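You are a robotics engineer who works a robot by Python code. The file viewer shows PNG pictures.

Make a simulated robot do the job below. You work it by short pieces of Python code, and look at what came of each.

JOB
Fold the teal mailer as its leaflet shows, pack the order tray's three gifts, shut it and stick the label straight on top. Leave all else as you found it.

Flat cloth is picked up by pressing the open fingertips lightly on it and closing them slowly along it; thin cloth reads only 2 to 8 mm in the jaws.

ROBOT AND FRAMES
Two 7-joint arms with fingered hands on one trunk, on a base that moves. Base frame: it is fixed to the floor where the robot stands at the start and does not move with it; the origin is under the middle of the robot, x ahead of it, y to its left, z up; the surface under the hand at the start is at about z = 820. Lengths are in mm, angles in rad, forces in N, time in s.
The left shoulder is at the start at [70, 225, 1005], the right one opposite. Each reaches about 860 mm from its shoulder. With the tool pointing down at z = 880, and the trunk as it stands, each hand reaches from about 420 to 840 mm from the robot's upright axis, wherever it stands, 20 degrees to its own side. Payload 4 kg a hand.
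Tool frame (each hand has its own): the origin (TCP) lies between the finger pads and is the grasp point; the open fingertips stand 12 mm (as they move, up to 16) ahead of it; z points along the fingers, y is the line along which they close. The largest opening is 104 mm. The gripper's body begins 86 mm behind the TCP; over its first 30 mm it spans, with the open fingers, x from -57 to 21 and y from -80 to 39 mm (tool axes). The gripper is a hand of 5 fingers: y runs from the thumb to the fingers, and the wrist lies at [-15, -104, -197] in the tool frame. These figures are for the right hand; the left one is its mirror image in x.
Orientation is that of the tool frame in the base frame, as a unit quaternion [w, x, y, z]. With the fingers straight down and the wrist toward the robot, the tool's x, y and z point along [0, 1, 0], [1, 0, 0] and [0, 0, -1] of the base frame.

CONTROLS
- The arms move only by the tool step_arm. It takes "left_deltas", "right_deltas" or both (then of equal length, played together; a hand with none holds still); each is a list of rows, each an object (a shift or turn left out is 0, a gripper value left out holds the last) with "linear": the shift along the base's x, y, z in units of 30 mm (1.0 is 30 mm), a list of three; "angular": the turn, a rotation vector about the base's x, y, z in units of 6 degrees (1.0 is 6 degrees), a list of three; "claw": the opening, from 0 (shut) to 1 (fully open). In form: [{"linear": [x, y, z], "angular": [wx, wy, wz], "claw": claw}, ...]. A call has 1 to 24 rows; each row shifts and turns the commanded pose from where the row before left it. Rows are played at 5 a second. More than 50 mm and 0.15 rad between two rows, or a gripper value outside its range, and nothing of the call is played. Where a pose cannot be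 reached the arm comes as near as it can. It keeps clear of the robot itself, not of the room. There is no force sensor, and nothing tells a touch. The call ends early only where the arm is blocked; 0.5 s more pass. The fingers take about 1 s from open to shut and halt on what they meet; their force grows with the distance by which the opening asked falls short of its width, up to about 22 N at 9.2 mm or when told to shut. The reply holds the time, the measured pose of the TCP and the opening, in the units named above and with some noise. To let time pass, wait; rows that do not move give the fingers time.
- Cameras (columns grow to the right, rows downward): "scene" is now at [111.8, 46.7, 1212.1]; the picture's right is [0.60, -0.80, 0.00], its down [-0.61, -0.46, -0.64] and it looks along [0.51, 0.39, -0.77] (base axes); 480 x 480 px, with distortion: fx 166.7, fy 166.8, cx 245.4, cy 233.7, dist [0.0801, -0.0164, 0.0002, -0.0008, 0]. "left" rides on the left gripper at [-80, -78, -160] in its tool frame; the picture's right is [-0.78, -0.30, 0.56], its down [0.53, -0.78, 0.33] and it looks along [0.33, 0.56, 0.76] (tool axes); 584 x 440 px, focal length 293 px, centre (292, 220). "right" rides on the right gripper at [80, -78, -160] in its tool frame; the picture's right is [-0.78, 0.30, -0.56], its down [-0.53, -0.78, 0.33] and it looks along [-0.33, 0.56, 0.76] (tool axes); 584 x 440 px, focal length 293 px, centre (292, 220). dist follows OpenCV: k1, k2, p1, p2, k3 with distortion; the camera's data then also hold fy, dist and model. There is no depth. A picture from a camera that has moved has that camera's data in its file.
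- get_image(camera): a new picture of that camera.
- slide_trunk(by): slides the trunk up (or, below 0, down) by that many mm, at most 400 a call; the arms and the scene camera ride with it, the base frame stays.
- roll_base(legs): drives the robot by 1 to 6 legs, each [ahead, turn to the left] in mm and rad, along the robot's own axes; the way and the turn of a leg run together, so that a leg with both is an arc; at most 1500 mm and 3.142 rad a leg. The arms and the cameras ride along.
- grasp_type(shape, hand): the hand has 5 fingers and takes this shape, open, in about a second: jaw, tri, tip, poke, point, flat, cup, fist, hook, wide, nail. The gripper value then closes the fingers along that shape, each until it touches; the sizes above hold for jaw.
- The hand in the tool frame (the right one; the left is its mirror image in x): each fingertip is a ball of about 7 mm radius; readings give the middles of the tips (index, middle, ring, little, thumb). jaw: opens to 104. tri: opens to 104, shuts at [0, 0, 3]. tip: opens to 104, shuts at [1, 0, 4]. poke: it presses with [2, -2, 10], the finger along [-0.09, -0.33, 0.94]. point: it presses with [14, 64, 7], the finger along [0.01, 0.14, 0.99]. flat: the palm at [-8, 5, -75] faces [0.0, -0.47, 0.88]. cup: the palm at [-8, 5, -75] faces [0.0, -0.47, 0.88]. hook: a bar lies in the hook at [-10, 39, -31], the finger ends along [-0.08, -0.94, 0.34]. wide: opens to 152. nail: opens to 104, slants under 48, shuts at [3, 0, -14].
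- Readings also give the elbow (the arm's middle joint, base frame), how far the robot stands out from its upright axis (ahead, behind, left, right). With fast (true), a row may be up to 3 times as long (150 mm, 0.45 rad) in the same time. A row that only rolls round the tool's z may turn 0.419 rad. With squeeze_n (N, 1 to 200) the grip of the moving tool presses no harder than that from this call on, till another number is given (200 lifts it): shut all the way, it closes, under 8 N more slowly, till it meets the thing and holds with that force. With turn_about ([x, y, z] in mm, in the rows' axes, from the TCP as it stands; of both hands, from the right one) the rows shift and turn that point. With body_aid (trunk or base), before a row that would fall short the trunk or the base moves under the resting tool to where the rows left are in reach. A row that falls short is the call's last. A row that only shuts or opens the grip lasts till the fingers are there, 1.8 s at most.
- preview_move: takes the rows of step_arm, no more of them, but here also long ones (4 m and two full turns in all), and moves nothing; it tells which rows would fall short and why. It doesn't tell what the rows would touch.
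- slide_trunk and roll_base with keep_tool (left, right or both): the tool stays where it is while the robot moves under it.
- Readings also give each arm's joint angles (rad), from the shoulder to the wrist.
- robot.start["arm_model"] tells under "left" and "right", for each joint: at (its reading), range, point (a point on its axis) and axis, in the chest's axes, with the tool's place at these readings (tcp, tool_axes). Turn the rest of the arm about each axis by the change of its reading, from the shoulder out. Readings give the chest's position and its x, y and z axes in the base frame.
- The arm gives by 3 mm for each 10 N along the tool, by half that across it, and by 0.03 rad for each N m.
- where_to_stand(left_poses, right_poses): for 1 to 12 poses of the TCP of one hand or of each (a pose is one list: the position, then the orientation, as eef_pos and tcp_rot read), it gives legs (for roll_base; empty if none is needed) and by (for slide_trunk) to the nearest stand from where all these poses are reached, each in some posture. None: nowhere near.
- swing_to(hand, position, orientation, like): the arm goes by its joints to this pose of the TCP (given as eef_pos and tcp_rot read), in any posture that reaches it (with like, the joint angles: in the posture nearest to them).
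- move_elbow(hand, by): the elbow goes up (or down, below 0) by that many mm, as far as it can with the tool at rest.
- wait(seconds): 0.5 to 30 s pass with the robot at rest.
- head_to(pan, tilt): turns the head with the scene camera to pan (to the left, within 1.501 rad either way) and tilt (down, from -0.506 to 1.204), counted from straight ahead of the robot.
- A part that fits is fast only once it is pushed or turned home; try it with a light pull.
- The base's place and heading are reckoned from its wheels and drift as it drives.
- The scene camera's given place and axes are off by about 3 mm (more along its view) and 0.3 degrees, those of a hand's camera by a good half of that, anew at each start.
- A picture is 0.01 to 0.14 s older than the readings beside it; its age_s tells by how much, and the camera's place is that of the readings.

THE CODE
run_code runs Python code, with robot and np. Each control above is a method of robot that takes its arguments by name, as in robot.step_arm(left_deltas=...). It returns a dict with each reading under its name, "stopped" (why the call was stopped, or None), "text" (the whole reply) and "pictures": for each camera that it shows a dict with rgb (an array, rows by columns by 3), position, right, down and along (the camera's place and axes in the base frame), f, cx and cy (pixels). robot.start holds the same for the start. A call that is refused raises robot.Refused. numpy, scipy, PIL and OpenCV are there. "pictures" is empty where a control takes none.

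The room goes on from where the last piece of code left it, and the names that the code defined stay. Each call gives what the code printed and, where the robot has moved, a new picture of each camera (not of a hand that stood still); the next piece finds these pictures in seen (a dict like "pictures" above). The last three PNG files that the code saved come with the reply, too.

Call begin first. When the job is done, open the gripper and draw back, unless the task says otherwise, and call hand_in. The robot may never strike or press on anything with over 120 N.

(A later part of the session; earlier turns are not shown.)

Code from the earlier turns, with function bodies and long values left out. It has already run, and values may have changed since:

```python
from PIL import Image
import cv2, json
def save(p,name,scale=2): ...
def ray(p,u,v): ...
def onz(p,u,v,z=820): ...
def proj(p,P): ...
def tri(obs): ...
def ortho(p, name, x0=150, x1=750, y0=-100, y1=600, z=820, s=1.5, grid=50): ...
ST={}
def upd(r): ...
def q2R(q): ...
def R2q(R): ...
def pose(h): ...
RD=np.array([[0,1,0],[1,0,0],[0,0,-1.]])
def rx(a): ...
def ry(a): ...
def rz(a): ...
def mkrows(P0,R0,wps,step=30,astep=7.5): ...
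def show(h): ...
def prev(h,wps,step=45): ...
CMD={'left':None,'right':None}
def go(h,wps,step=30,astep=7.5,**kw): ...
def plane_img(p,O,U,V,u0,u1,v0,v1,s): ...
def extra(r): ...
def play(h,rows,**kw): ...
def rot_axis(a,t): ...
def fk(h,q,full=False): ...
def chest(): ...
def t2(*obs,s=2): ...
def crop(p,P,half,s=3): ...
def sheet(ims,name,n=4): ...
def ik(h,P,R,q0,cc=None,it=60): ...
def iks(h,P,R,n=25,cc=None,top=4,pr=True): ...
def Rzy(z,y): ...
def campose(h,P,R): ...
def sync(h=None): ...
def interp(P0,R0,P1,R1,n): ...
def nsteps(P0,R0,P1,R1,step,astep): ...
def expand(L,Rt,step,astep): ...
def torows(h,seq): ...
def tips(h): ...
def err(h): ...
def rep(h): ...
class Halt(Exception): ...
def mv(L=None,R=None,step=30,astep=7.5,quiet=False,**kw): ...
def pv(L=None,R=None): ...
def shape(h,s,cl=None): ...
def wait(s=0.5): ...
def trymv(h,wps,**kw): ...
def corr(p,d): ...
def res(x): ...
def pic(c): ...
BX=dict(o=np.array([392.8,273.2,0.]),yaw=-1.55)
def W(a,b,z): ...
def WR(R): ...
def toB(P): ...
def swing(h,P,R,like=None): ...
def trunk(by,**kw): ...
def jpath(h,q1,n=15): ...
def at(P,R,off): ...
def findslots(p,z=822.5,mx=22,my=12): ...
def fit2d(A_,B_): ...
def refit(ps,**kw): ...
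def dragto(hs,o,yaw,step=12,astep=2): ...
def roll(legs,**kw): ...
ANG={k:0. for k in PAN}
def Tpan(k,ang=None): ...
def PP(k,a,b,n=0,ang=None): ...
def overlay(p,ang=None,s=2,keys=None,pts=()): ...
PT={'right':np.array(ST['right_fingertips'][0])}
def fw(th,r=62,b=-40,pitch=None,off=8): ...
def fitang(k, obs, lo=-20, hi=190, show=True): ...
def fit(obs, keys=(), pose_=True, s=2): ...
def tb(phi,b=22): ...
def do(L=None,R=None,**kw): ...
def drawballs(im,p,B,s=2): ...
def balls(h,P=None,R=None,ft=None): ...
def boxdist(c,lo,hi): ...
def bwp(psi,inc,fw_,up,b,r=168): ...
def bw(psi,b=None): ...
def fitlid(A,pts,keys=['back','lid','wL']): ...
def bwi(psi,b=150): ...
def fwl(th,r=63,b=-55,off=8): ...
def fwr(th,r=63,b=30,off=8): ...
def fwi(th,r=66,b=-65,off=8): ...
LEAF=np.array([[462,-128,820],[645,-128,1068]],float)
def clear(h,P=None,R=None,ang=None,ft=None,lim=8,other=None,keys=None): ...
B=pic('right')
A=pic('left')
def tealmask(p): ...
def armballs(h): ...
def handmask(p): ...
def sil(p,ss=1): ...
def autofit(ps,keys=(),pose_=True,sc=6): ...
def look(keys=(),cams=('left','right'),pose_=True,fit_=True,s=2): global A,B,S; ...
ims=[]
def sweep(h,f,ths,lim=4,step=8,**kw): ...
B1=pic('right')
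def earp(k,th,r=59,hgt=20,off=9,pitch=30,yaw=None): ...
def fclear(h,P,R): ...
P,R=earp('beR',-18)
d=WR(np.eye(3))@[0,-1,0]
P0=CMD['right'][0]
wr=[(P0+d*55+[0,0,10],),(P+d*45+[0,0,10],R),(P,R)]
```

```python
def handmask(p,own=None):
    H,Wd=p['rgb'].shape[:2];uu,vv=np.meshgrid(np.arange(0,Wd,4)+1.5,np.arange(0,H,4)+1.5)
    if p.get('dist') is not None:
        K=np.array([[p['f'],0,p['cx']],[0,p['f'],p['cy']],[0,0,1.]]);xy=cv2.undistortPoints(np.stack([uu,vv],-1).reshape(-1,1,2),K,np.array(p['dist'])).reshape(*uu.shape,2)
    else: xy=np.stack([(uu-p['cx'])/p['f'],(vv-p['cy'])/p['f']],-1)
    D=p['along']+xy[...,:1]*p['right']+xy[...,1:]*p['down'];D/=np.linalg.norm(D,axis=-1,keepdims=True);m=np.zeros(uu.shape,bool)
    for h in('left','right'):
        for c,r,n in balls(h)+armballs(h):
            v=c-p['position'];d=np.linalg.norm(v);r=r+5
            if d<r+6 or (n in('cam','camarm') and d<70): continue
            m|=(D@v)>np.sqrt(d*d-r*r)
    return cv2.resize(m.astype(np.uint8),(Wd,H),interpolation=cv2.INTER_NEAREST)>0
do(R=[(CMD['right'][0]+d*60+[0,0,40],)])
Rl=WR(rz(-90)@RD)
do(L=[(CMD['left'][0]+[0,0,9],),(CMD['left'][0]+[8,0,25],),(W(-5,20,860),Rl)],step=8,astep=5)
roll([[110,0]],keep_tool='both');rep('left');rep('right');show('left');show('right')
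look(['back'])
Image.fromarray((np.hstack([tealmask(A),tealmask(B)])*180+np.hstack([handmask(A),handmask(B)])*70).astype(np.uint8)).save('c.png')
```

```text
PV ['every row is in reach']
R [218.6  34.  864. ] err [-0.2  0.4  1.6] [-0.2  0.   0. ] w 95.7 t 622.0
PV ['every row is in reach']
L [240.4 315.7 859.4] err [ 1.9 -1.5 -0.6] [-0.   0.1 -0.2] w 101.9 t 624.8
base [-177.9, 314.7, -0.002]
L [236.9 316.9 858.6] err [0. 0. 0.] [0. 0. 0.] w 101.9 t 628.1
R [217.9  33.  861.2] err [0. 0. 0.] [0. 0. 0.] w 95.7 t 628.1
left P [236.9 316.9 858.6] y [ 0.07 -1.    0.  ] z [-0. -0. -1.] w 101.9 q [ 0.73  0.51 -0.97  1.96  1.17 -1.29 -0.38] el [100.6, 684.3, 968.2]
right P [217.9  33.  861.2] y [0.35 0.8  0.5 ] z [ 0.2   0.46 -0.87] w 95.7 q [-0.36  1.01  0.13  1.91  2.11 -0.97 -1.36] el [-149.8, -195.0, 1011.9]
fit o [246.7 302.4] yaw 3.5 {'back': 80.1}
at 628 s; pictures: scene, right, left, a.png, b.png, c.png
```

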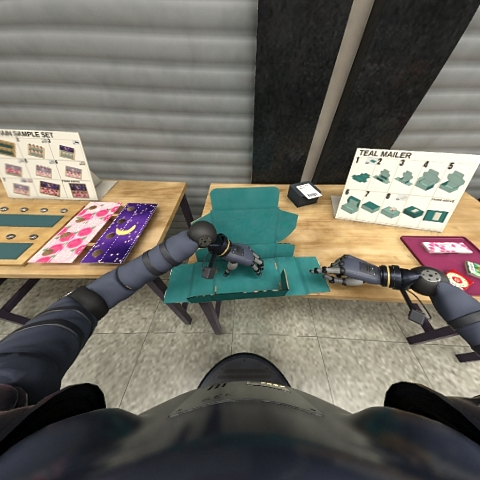

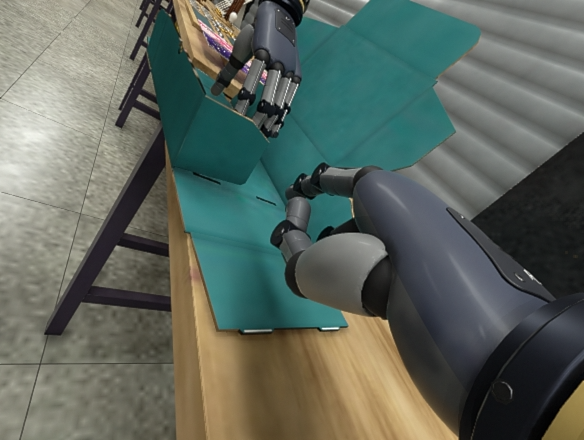

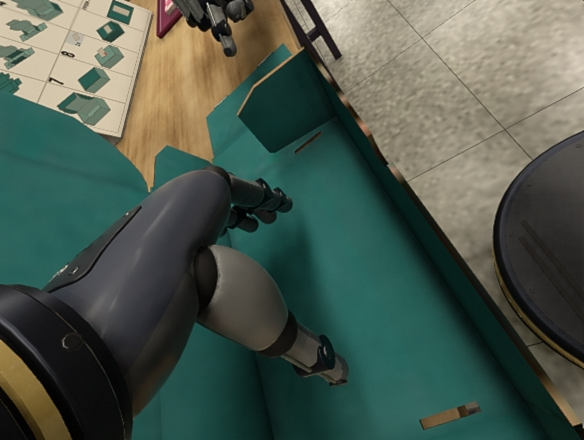

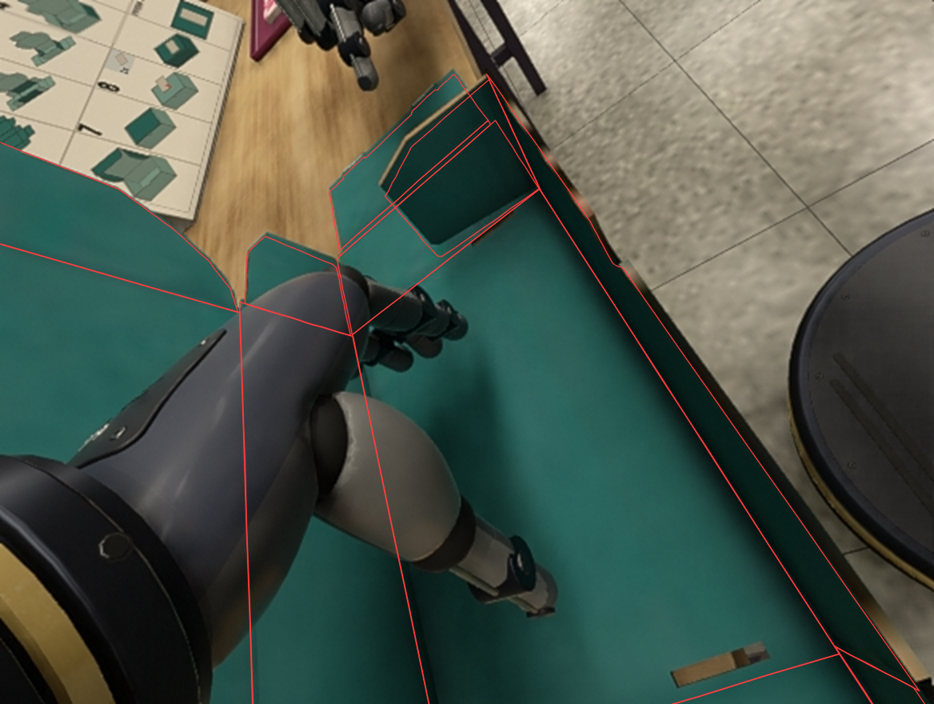

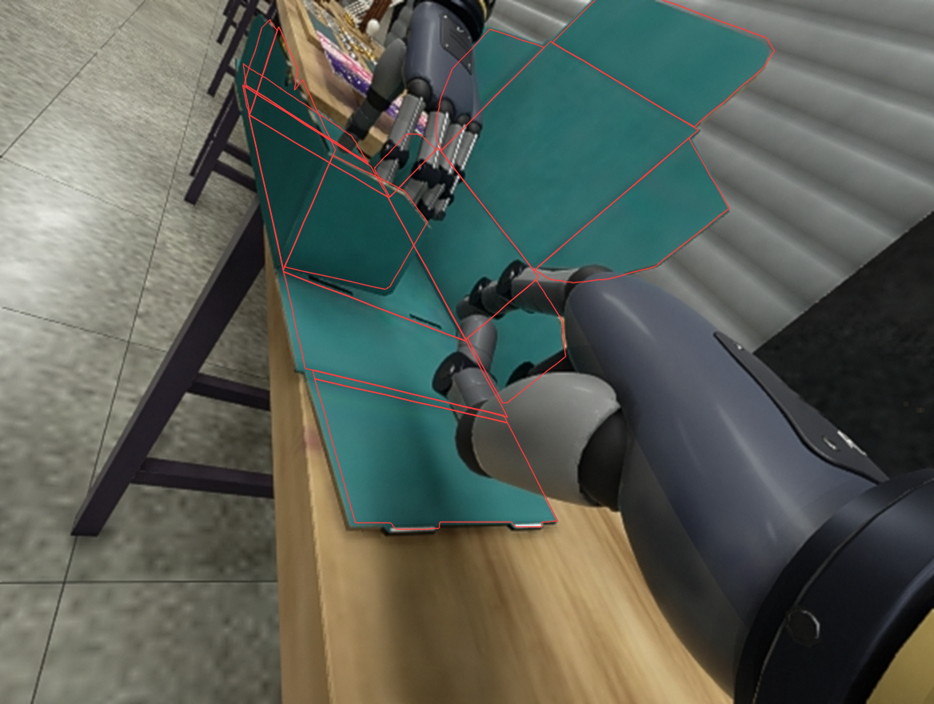

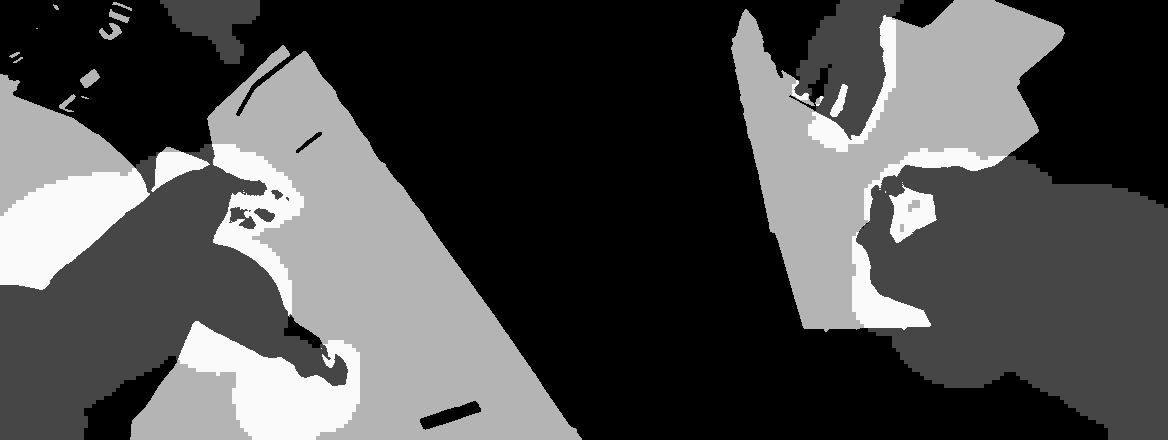

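```python
Rl=WR(rz(-90)@RD)
do(L=[(W(5,12,840),Rl)],step=10);do(L=[(W(5,12,825),Rl)],step=4);wait()
ANG.update(feR=90);look(['back','lid'])
for th in (-18,0,30,60,90,120):
    P,R=earp('beR',th);print(th,(P+R@[-15,-104,-197]).round(),clear('right',P,R,{**ANG,'beR':max(0,th)},other=balls('left')),fclear('right',P,R))
P,R=earp('beR',-18,hgt=23)
wr=[(P+d*45+[0,0,15],R),(P,R)]
pv(R=wr+[earp('beR',x) for x in (30,60,90,120)])
```

```text
PV ['every row is in reach']
L [250.1 315.  839.3] err [-0.8  0.3 -0.7] [-0.1  0.1  0.3] w 101.9 t 629.3
PV ['every row is in reach']
L [251.6 313.5 832.4] err [ 0.7 -1.2  7.4] [-1.  -0.6 -0.2] w 100.9 t 630.2
fit o [245.9 302.4] yaw 3.4 {'back': 81.0, 'lid': -2.0}
-18 [454. -86. 929.] [(5, 'tmcp', 'table'), (6, 'tIP', 'table')] ('fore: leaf 37 zmin 883', array([ 1.1,  0.3, -0.7,  0.2,  1.9, -1.8, -2.1]), np.float64(0.001))
0 [437. -93. 932.] [(-3, 'dip0', 'beR'), (0, 'mp0', 'beR'), (0, 'tip0', 'beR'), (6, 'pip0', 'beR'), (8, 'tmcp', 'table')] ('fore: leaf 48 zmin 886', array([ 0.9,  0.5, -0.7,  0.6,  1.9, -1.8, -1.9]), np.float64(0.0))
30 [391. -97. 937.] [(-1, 'tip0', 'beR'), (1, 'dip0', 'beR'), (7, 'mp0', 'beR')] ('fore: leaf 85 zmin 891', array([ 0.7,  0.6, -0.6,  1. ,  2. , -1.7, -1.7]), np.float64(0.0))
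60 [341. -87. 940.] [(-2, 'tip0', 'beR'), (5, 'dip0', 'beR')] ('fore: leaf 129 zmin 895', array([ 0.5,  0.7, -0.5,  1.3,  2. , -1.5, -1.6]), np.float64(0.0))
90 [293. -64. 942.] [(-2, 'tip0', 'beR'), (7, 'dip0', 'beR')] ('fore: leaf 173 zmin 897', array([ 0.4,  0.8, -0.5,  1.5,  2. , -1.2, -1.5]), np.float64(0.0))
120 [280. -34. 942.] [(-1, 'tip0', 'beR')] ('fore: leaf 193 zmin 896', array([ 0.3,  0.8, -0.5,  1.6,  2. , -1.1, -1.4]), np.float64(0.0))
PV ['right hand would fall short: row 5 (row 5: the arm is stretched; short by 4.0 mm and 0.017 rad; another posture of the arm reaches the last pose; with body_aid the robot looks for a place from which the rows are in reach)']
at 631 s; pictures: scene, left, a.png, b.png
```

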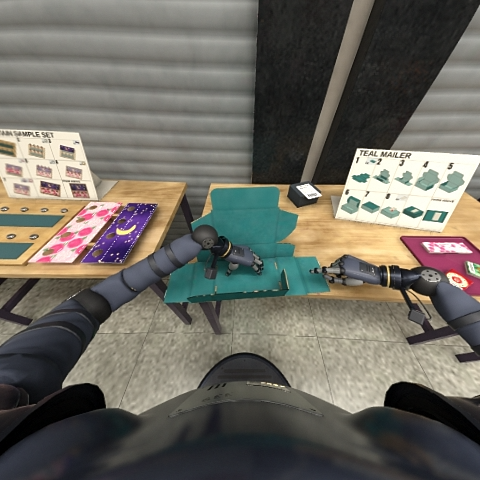

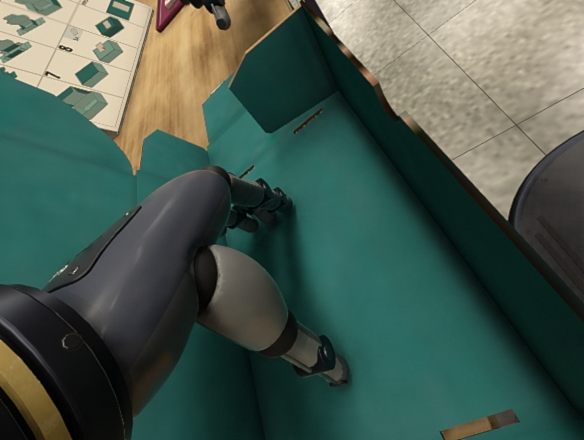

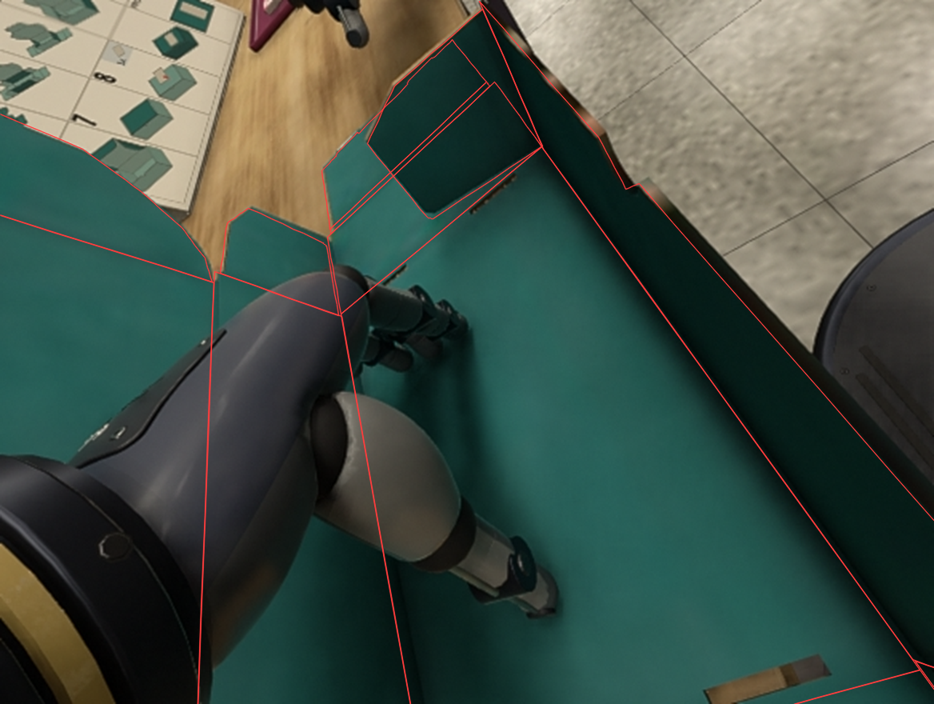

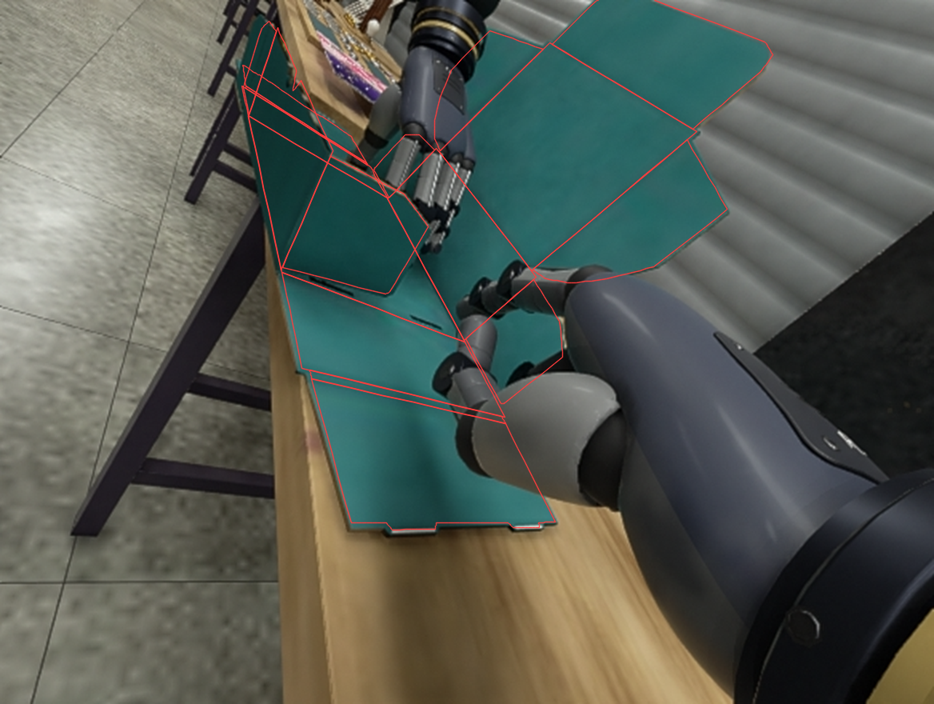

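```python
def be(k,th): return earp(k,th,hgt=np.interp(th,[-18,10,40],[24,22,20]),yaw=np.interp(th,[-18,0,45,90,125],[90,92,92,84,80]),r=60)
P,R=be('beR',-20)
wr=[(P+d*38+[-20,0,25],R),(P+d*32+[0,0,8],R),(P,R)]
for w in wr: print(clear('right',w[0],R),fclear('right',w[0],R))
assert pv(R=wr+[be('beR',x) for x in (30,60,90,120)])
mv(R=wr,step=20)
sweep('right',lambda t:be('beR',t),[(-10,0,10),(20,30)]);wait()
ANG['beR']=36;look(['back'])
```

```text
[] ('fore: leaf 93 zmin 912', array([ 0.7,  0.7, -0.5,  0.9,  2. , -1.6, -1.7]), np.float64(0.0))
[] ('fore: leaf 67 zmin 895', array([ 0.8,  0.6, -0.6,  0.7,  2. , -1.7, -1.8]), np.float64(0.001))
[] ('fore: leaf 68 zmin 887', array([ 0.8,  0.6, -0.6,  0.8,  2. , -1.6, -1.7]), np.float64(0.0))
PV ['every row is in reach']
R [381.5  88.1 814.3] err [-0.9  0.5  0.3] [-0.1  0.   0.1] w 95.7 t 633.6
(-10, 0, 10) [-1.8 -0.2  0.7]; (20, 30) [-2.6 -1.7  1.9]; 
fit o [245.6 302.6] yaw 3.1 {'back': 85.9}
at 639 s; pictures: scene, right, left, a.png, b.png
```

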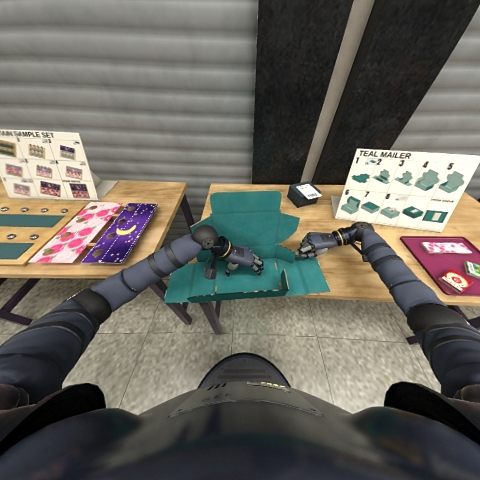

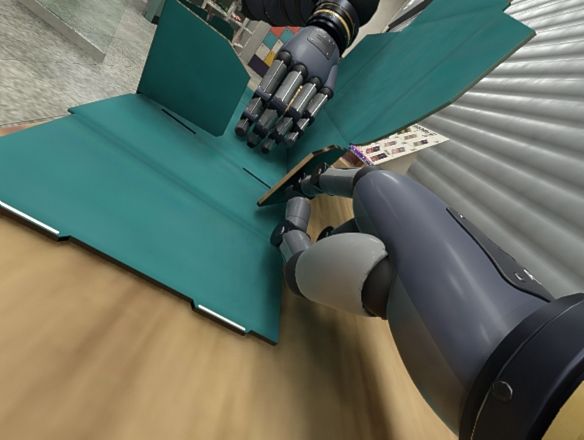

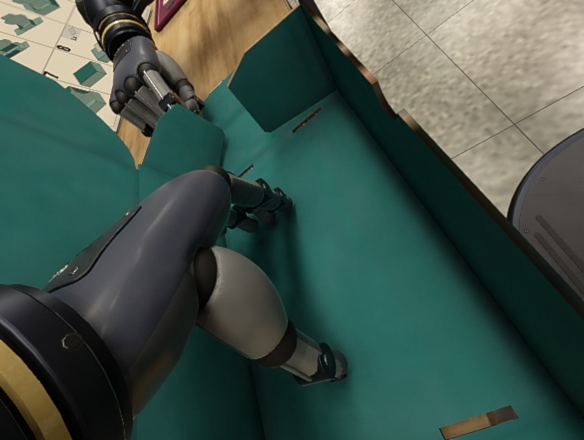

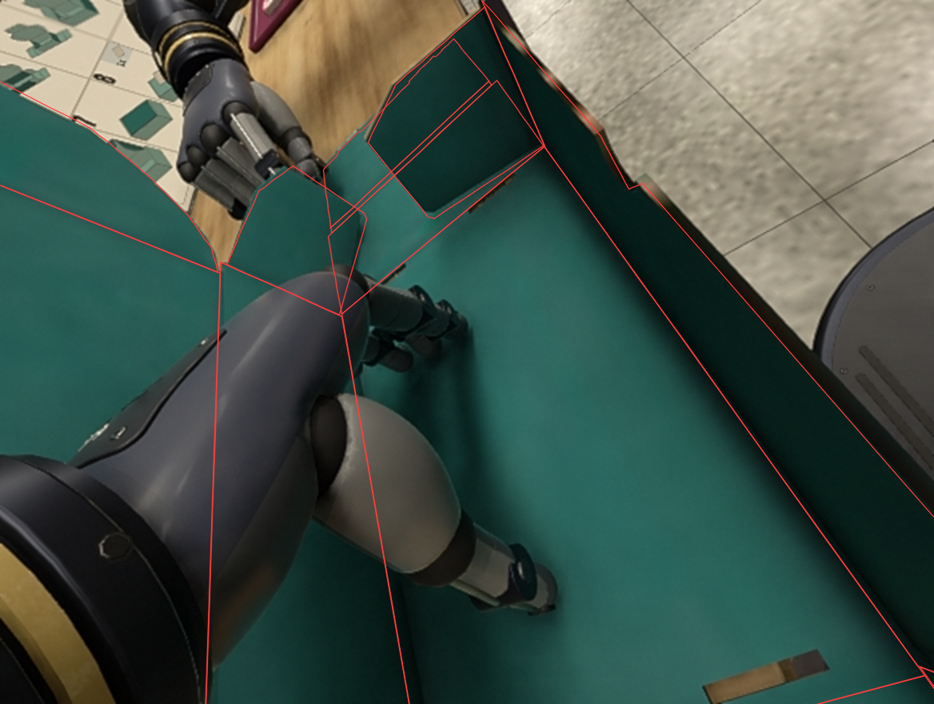

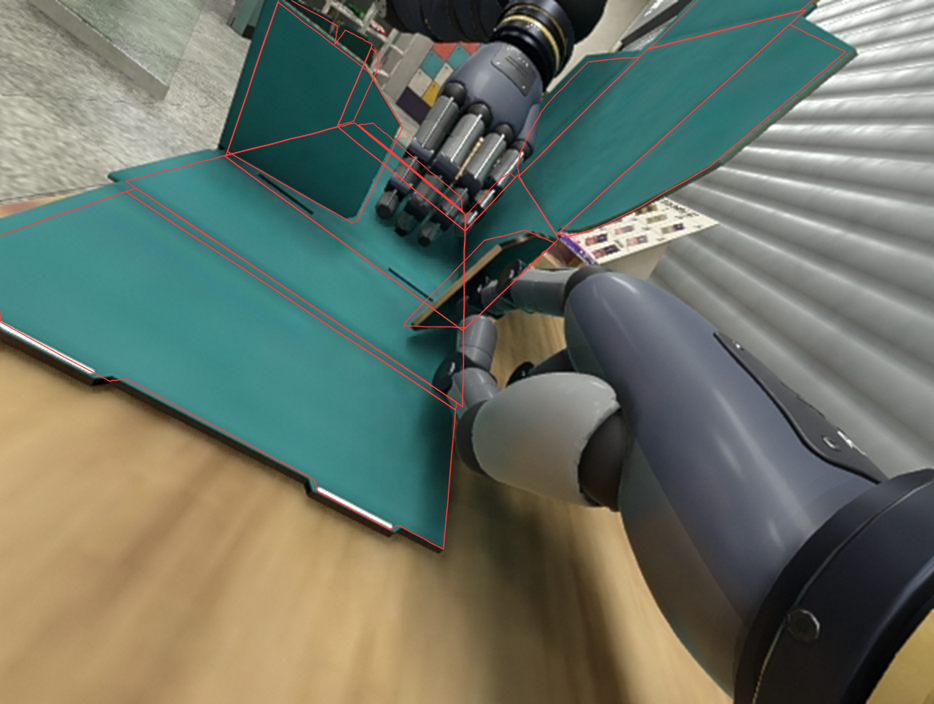

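```python
ANG['back']=85
sweep('right',lambda t:be('beR',t),[(42,54),(66,78),(90,100),(110,119)],lim=5);wait(2)
B1=pic('right');overlay(B1,{**ANG,'beR':120}).resize((934,704)).save('c.png')
sweep('right',lambda t:be('beR',t),[(108,98,88,78,66)],lim=5)
do(R=[(CMD['right'][0]+d*60+[-20,0,50],)]);wait()
ANG['beR']=92;look(['back'])
```

```text
(42, 54) [-2.3  0.5  0.7]; (66, 78) [-0.9  0.1  1. ]; (90, 100) [-3.8  0.1  0.4]; (110, 119) [-1.9 -1.   1.1]; 
(108, 98, 88, 78, 66) [-1.7  0.   0.4]; 
PV ['every row is in reach']
R [279.2  41.8 871.1] err [-1.7 -1.2  1.9] [ 0.3 -0.2 -0.2] w 0.0 t 653.0
fit o [245.6 302.3] yaw 3.0 {'back': 83.2}
at 654 s; pictures: scene, right, c.png, a.png, b.png
```

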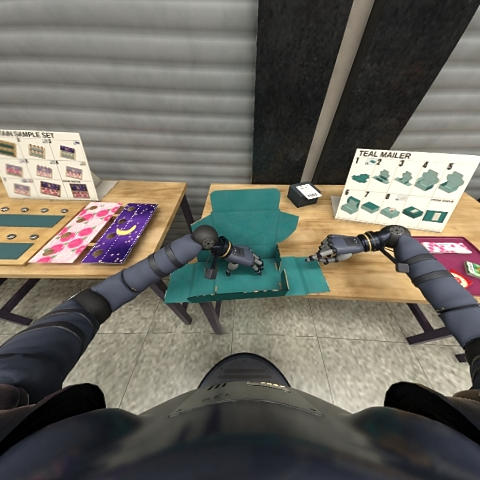

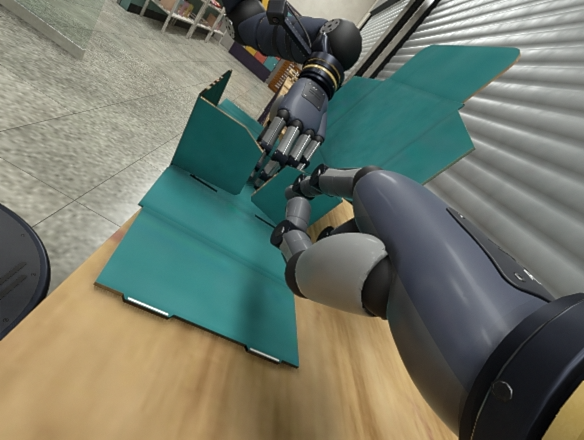

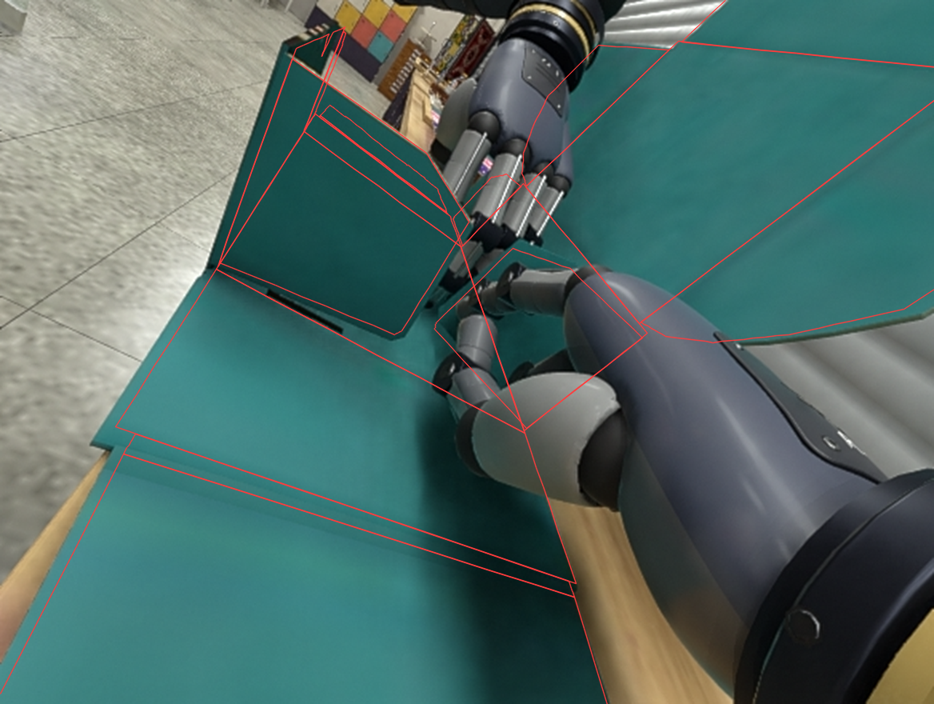

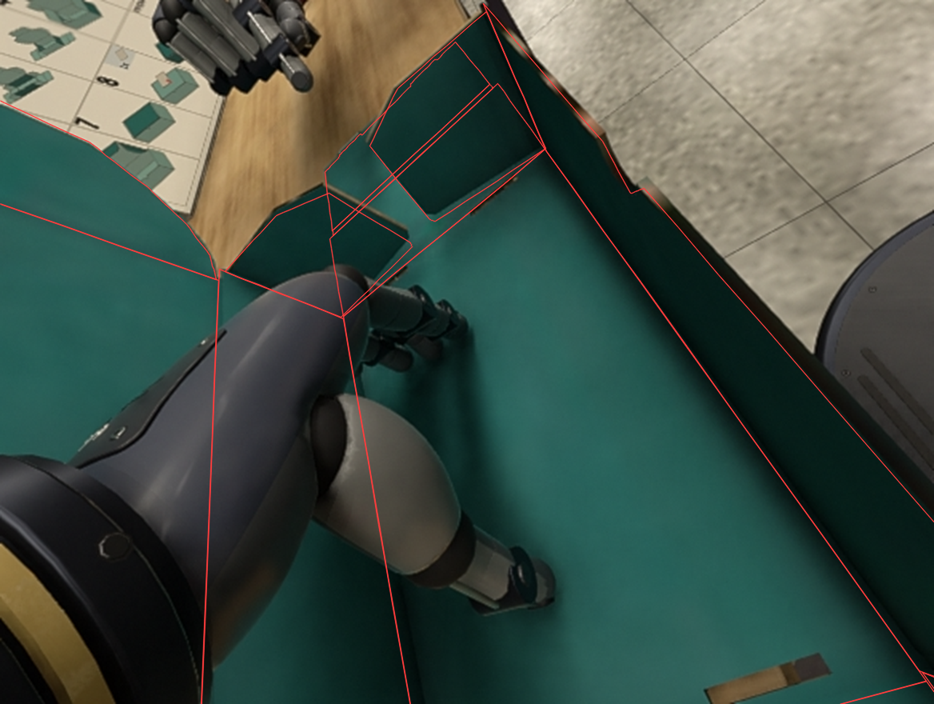

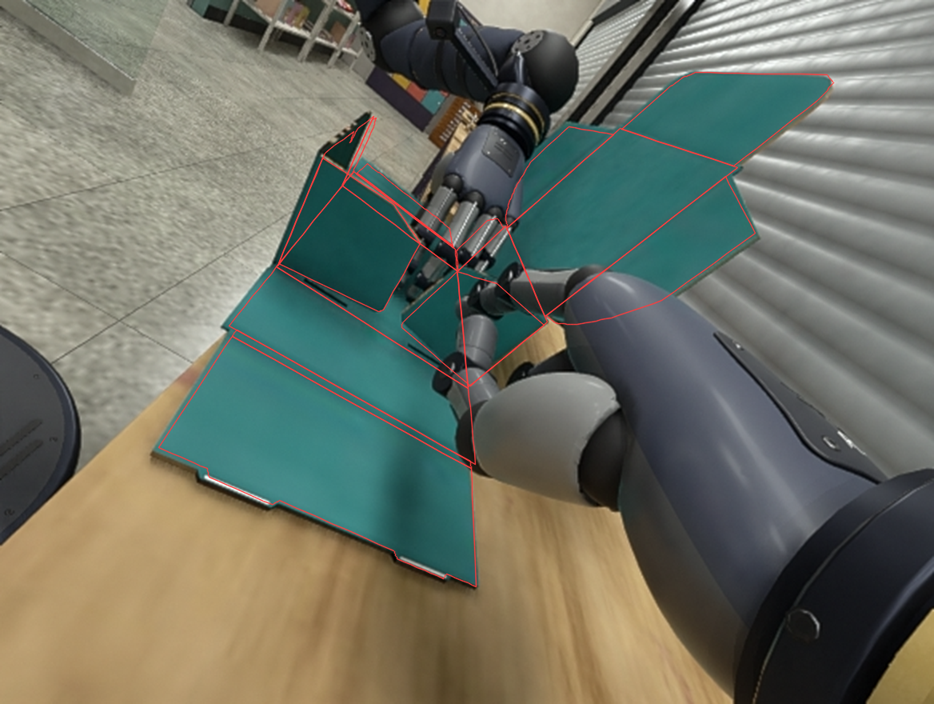

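```python
ZB=821.5;ANG.update(feR=89,beR=89,back=83)
dL=WR(np.eye(3))@[0,1,0]
do(L=[(CMD['left'][0]+[0,0,110],),(W(-60,250,960),WR(rz(-60)@ry(-20)@RD))])
shape('left','point');
do(R=[(CMD['right'][0]+[-20,0,80],WR(rz(85)@ry(-10)@RD))]);shape('right','jaw',1.0);wait()
PT['left']=np.array(ST['left_fingertips'][0]);print(PT['left'])
Rr=WR(rz(90)@RD);Rr2=WR(ry(-20)@rz(90)@RD)
for P,R in((W(-20,-6,945),Rr),(W(-40,-6,839),Rr),(W(-40,-6,831),Rr2)): print(clear('right',P,R,lim=6),fclear('right',P,R))
do(R=[(W(-25,-150,950),Rr),(W(-30,-6,945),Rr),(W(-40,-6,840),Rr)],step=20);show('right')
look()
```

```text
PV ['every row is in reach']
L [173.  550.  959.9] err [ 0.2  1.1 -0.1] [ 0.1  0.  -0.1] w 101.6 t 659.8
PV ['every row is in reach']
R [257.9  42.7 952.1] err [-3.  -0.3  2.9] [ 0.1 -0.3 -0.2] w 0.0 t 663.1
[-12.5  58.8   3.3]
[] ('fore: leaf 340 zmin 960', array([ 0.9,  0.5, -0.9,  2. ,  1.4, -1.5, -0.4]), np.float64(0.0))
[(6, 'tip0', 'base'), (6, 'tip1', 'base')] ('fore: leaf 355 zmin 909', array([ 0.6,  0.5, -0.9,  2. ,  1.2, -1.3, -0.5]), np.float64(0.0))
[(-4, 'thenar', 'front'), (-4, 'tip0', 'base'), (-2, 'mcp0', 'front'), (-2, 'thumb', 'base'), (-2, 'tip0', 'table'), (1, 'thumb', 'table'), (2, 'tip1', 'base')] ('fore: leaf 392 zmin 884', array([ 0.4,  0.6, -0.9,  2.2,  0.8, -1.2, -0.6]), np.float64(0.0))
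PV ['every row is in reach']
R [203.4 292.9 840.9] err [-2.6 -1.3  0.9] [-0.   0.1  0.1] w 97.3 t 669.9
right P [203.4 292.9 840.9] y [-0.05  1.    0.  ] z [-0. -0. -1.] w 97.3 q [ 0.64  0.54 -0.95  2.02  1.18 -1.32 -0.51] el [76.4, -72.8, 955.0]
fit o [242.6 301.4] yaw 3.7 {}
at 671 s; pictures: scene, right, left, a.png, b.png
```

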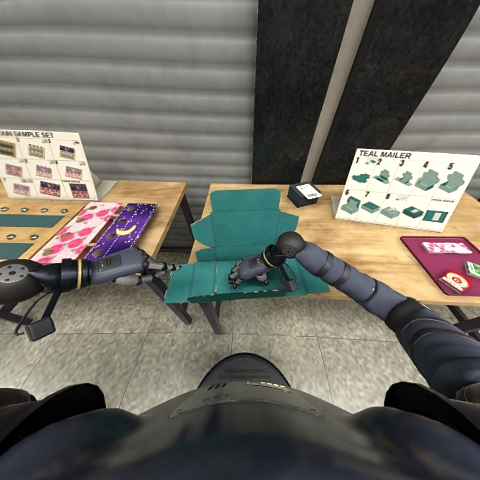

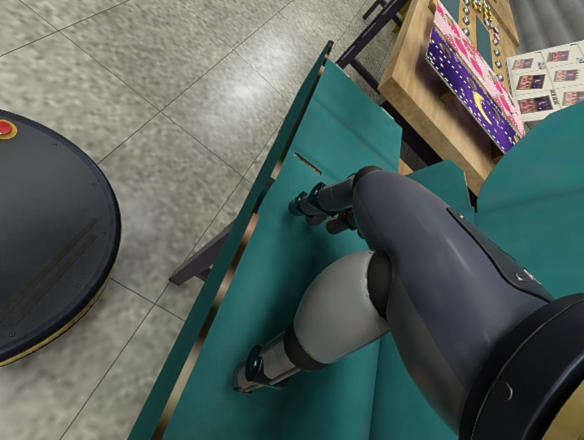

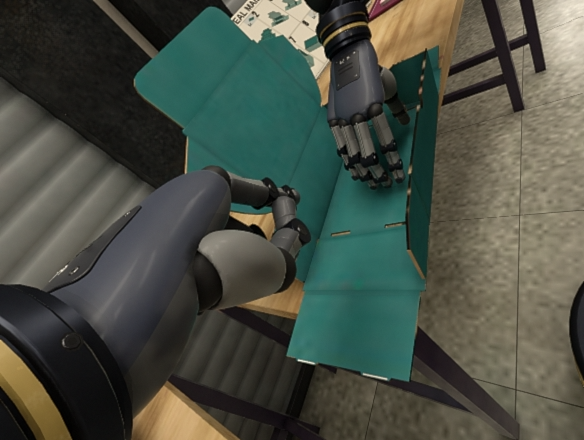

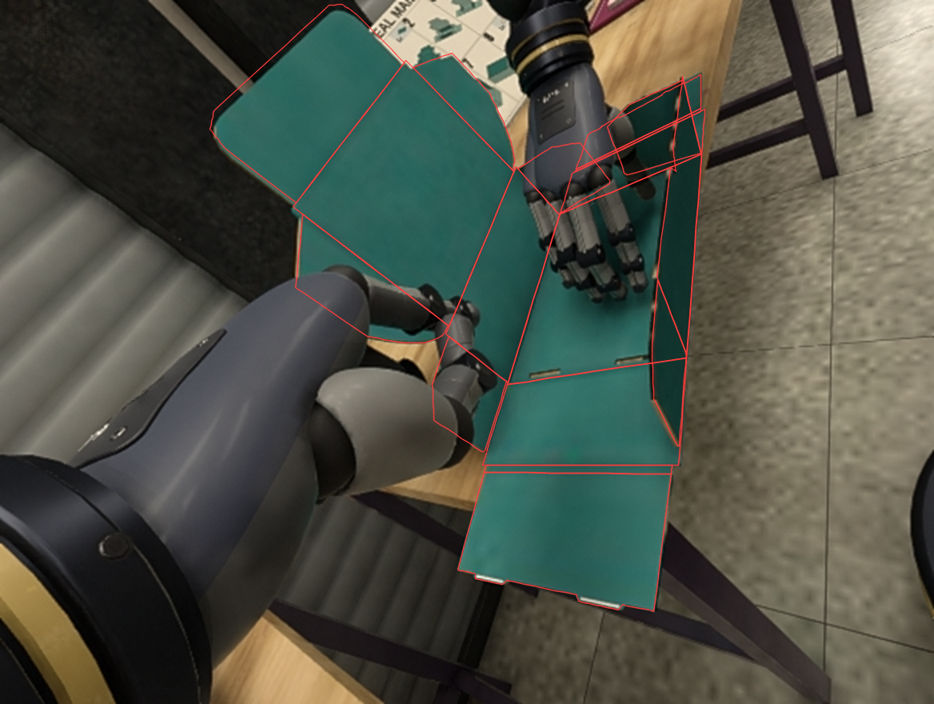

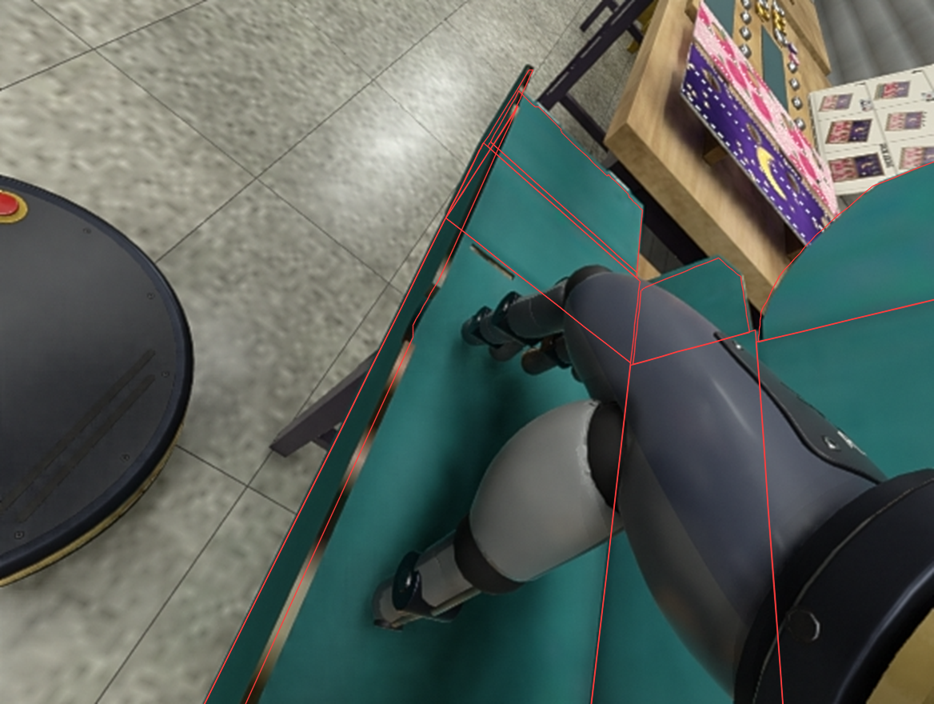

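```python
Rr=WR(rz(90)@RD);Rr2=WR(ry(-17)@rz(90)@RD)
do(R=[(W(-36,-8,840),Rr),(W(-36,-8,827),Rr)],step=4);do(R=[(W(-36,-8,825),Rr2)],astep=3);wait();print(toB(tips('right')).round())
look()
for th in (-14,0,30,60,90,120):
    P,R=earp('feL',th);print(th,(P+R@[15,-104,-197]).round(),clear('left',P,R,{**ANG,'feL':max(0,th)},other=balls('right')))
P,R=earp('feL',-14)
wl=[(P+[-15,10,90],R),(P+[-15,10,0],R),(P,R)]
assert pv(L=wl+[earp('feL',x) for x in (30,60,90,120)])
mv(L=wl,step=20)
sweep('left',lambda t:earp('feL',t),[(-5,5,15),(25,35)],lim=4.5);wait()
ANG['feL']=37;look(fit_=False)
```

```text
PV ['every row is in reach']
R [206.  290.8 833.5] err [-1.2 -0.4  6.5] [ 1.  -0.2 -0.1] w 96.7 t 674.4
PV ['every row is in reach']
R [203.9 291.2 831.3] err [-3.3  0.   6.3] [ 0.8 -0.4 -0.1] w 97.2 t 676.5
[[-44.  51. 827.]
 [-27.  51. 831.]
 [-12.  52. 840.]
 [ -4.  49. 864.]
 [-39. -66. 830.]]
fit o [242.4 301.8] yaw 3.7 {}
-14 [-45. 638. 930.] []
0 [-31. 642. 932.] [(0, 'tip0', 'feL'), (4, 'dip0', 'feL')]
30 [ 30. 667. 936.] [(0, 'tip0', 'feL'), (6, 'dip0', 'feL')]
60 [ 89. 671. 940.] [(0, 'tip0', 'feL')]
90 [140. 658. 942.] [(1, 'tip0', 'feL')]
120 [174. 635. 941.] [(1, 'tip0', 'feL')]
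PV ['left hand would fall short: row 1, 2, 3, 6 (row 1: joint 4 at its end (1 is at the shoulder); short by 6.0 mm and 0.017 rad; another posture of the arm reaches the last pose; with body_aid the robot looks for a place from which the rows are in reach)']
Traceback (most recent call last):
  File "code95", line 9, in <module>
    assert pv(L=wl+[earp('feL',x) for x in (30,60,90,120)])
           ~~^^^^^^^^^^^^^^^^^^^^^^^^^^^^^^^^^^^^^^^^^^^^^^
AssertionError
at 679 s; pictures: scene, right, a.png, b.png
```

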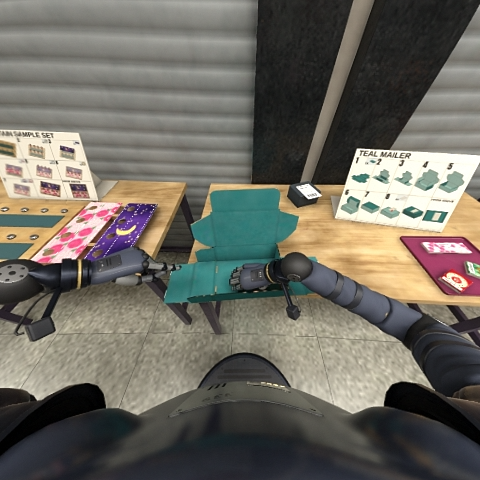

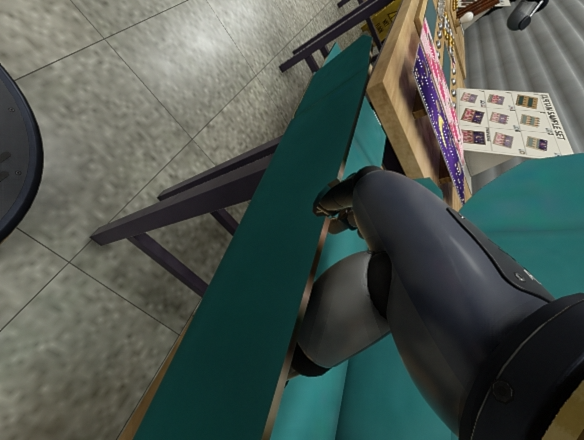

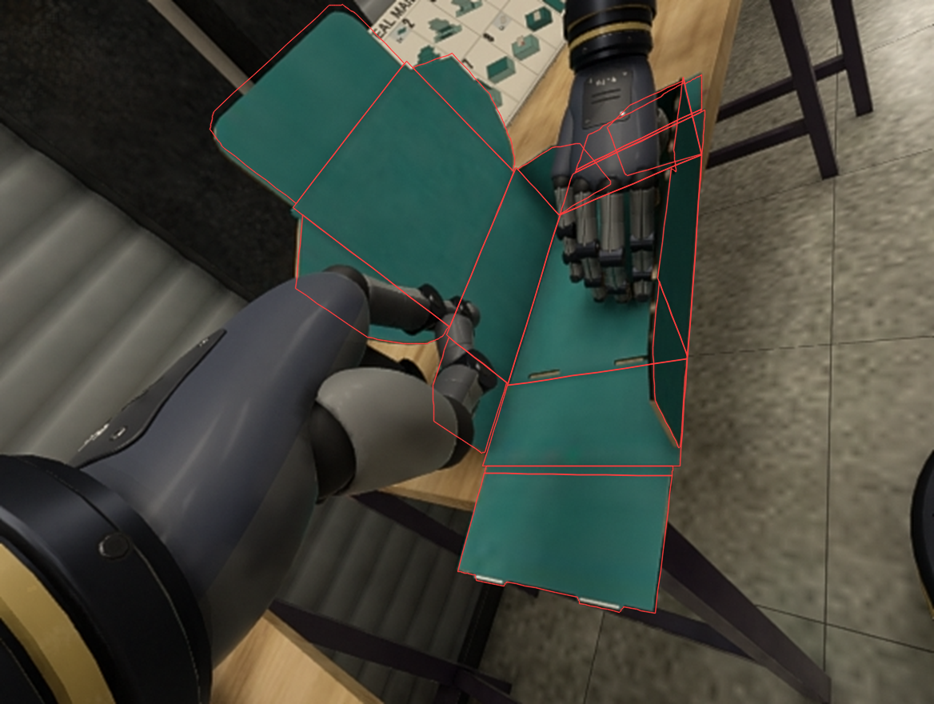

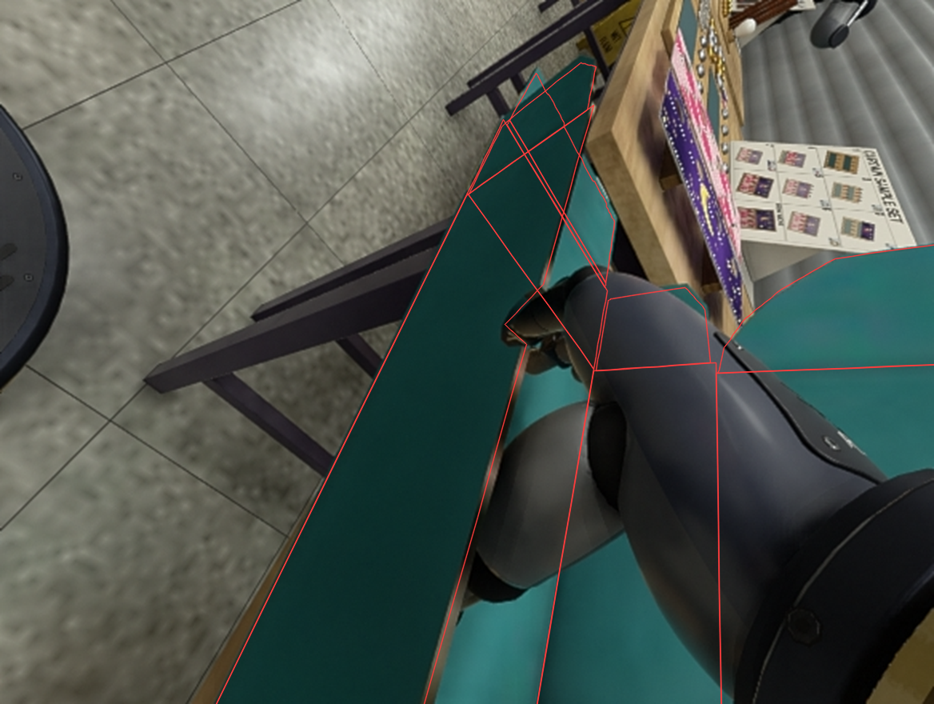

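```python
def fe(k,th): return earp(k,th,yaw=np.interp(th,[0,90,125],[56,72,80]),r=60)
P,R=fe('feL',-14)
wl=[(P+[20,70,80],R),(P+[-8,30,25],R),(P+[-8,10,0],R),(P,R)]
for w in wl: print(clear('left',w[0],R,lim=10))
assert pv(L=wl+[fe('feL',x) for x in (30,60,90,120)])
mv(L=wl,step=20)
sweep('left',lambda t:fe('feL',t),[(-5,5,15),(25,35)],lim=4.5);wait()
ANG['feL']=37;look(fit_=False)
```

```text
[]
[]
[]
[]
PV ['left hand would fall short: row 5, 6, 7, 10, 11, 12 (row 5: joint 3, 5 at its end (1 is at the shoulder); short by 23.0 mm and 0.0 rad; another posture of the arm reaches the last pose; with body_aid the robot looks for a place from which the rows are in reach)']
Traceback (most recent call last):
  File "code96", line 6, in <module>
    assert pv(L=wl+[fe('feL',x) for x in (30,60,90,120)])
           ~~^^^^^^^^^^^^^^^^^^^^^^^^^^^^^^^^^^^^^^^^^^^^
AssertionError
at 682 s; pictures: scene
```

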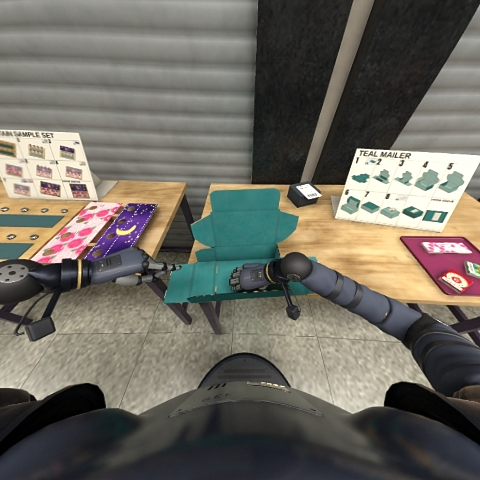

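```python
show('left')
for k,f,th in(('feL',fe,-14),('feL',fe,120),('beL',be,-18),('beL',be,120)):
    print(k,th);iks('left',*f(k,th),top=3)
```

```text
left P [170.8 548.8 961. ] y [ 0.51 -0.79  0.34] z [ 0.19 -0.29 -0.94] w 0.3 q [ 0.5   1.84 -0.96  2.41  2.48 -0.28 -1.23] el [-129.2, 856.7, 1249.7]
feL -14
  m 0.25 [-0.86  0.58  0.27  2.26  1.71 -0.75 -1.33] el [-300.  720.  990.]
  m 0.25 [-0.55 -0.08  0.61  2.26  1.39 -1.52 -1.35] el [-264.  518.  892.]
  m 0.25 [-0.53 -0.11  0.62  2.26  1.38 -1.55 -1.35] el [-259.  511.  890.]
feL 120
  m 0.53 [-0.13  0.54 -0.05  1.98  1.58 -1.2  -1.17] el [-125.  702.  899.]
  m 0.53 [ 0.31  1.13 -0.89  1.98  2.21 -0.53 -1.45] el [ -48.  826. 1040.]
  m 0.53 [ 0.04  0.98 -0.51  1.98 -1.21  0.72  1.87] el [-82. 802. 991.]
beL -18
  m 0.93 [ 1.07  0.92 -1.56  1.18 -0.37  1.08  1.23] el [  82.  784. 1079.]
  m 0.62 [ 0.67  0.81 -0.82  1.18  2.24 -1.26 -1.66] el [  51.  764. 1005.]
  m 0.6 [ 0.68  0.82 -0.85  1.18  2.27 -1.25 -1.67] el [  52.  766. 1008.]
beL 120
  m 0.72 [ 0.06  0.52 -0.12  1.8   1.6  -1.25 -1.2 ] el [-70. 695. 897.]
  m 0.72 [ 0.35  0.98 -0.77  1.8   2.11 -0.73 -1.38] el [ -25.  800. 1005.]
  m 0.56 [ 0.05  0.34  0.04  1.8   1.46 -1.45 -1.21] el [-71. 644. 873.]
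at 682 s; pictures: none, as the robot has not moved
```

```python
def elbow(h,by):
    r=upd(robot.move_elbow(hand=h,by=by));ex=extra(r)
    if ex or r['stopped']: print('NOTE',ex,r['stopped'])
    wait();show(h);rep(h)
elbow('left',-230)
assert pv(L=wl+[fe('feL',x) for x in (30,60,90,120)])
mv(L=wl,step=20)
sweep('left',lambda t:fe('feL',t),[(-5,5,15),(25,35)],lim=4.5);wait()
ANG['feL']=37;look(fit_=False)
```

```text
NOTE ['left hand out of reach, approached as far as the arm can: row 1'] None
left P [170.9 549.  961. ] y [ 0.51 -0.79  0.34] z [ 0.19 -0.29 -0.94] w 0.3 q [ 2.46  2.04 -2.56  2.41  1.74 -0.87 -0.62] el [-178.3, 835.6, 1066.5]
L [170.9 549.  961. ] err [-1.9  0.1  1. ] [ 0.1  0.  -0.1] w 0.3 t 687.6
PV ['left hand would fall short: row 5, 6, 7, 10, 11, 12 (row 5: joint 3, 5 at its end (1 is at the shoulder); short by 23.0 mm and 0.0 rad; another posture of the arm reaches the last pose; with body_aid the robot looks for a place from which the rows are in reach)']
Traceback (most recent call last):
  File "code98", line 7, in <module>
    assert pv(L=wl+[fe('feL',x) for x in (30,60,90,120)])
           ~~^^^^^^^^^^^^^^^^^^^^^^^^^^^^^^^^^^^^^^^^^^^^
AssertionError
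at 688 s; pictures: scene
```

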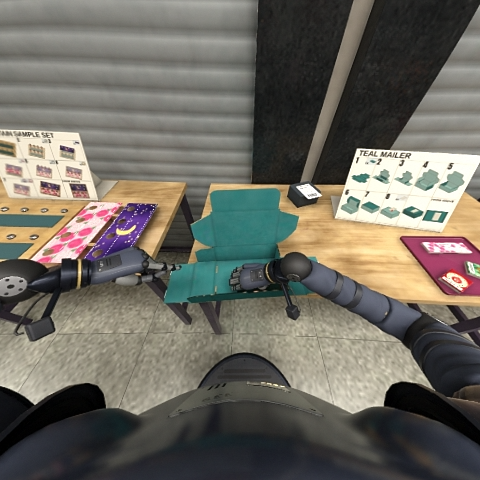

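```python
elbow('left',190)
Pt=np.array([190,600,950.]);Rt=WR(rz(-65)@ry(-30)@RD)
q,e,el=ik('left',Pt,Rt,[-0.2,0.7,0,2.1,1.6,-1.1,-1.2]);print(q.round(2),e,el,jpath('left',q))
def jclear(h,q1,n=12):
    q0=np.array(ST[h+'_joint angles']);c,C=chest();o=[]
    for t in np.linspace(0,1,n):
        P,R=fk(h,q0+(q1-q0)*t);x=clear(h,c+C@P,C@R,lim=25);o+=x[:1]
    return sorted(o)[:3]
print(jclear('left',q))
```

```text
left P [170.8 549.1 960.9] y [ 0.51 -0.79  0.34] z [ 0.19 -0.29 -0.94] w 0.3 q [ 0.59  1.83 -1.02  2.41  2.4  -0.3  -1.15] el [-132.7, 857.3, 1245.1]
L [170.8 549.1 960.9] err [-2.   0.2  0.9] [ 0.1  0.  -0.1] w 0.3 t 693.8
[-0.46  0.84  0.56  2.14  1.96 -1.17 -1.01] 0.00029257651477256833 [-186.35912044  789.30432646  984.52984535] (80, array([170., 475., 950.]), array([204., 600., 986.]))
[]
at 694 s; pictures: scene
```

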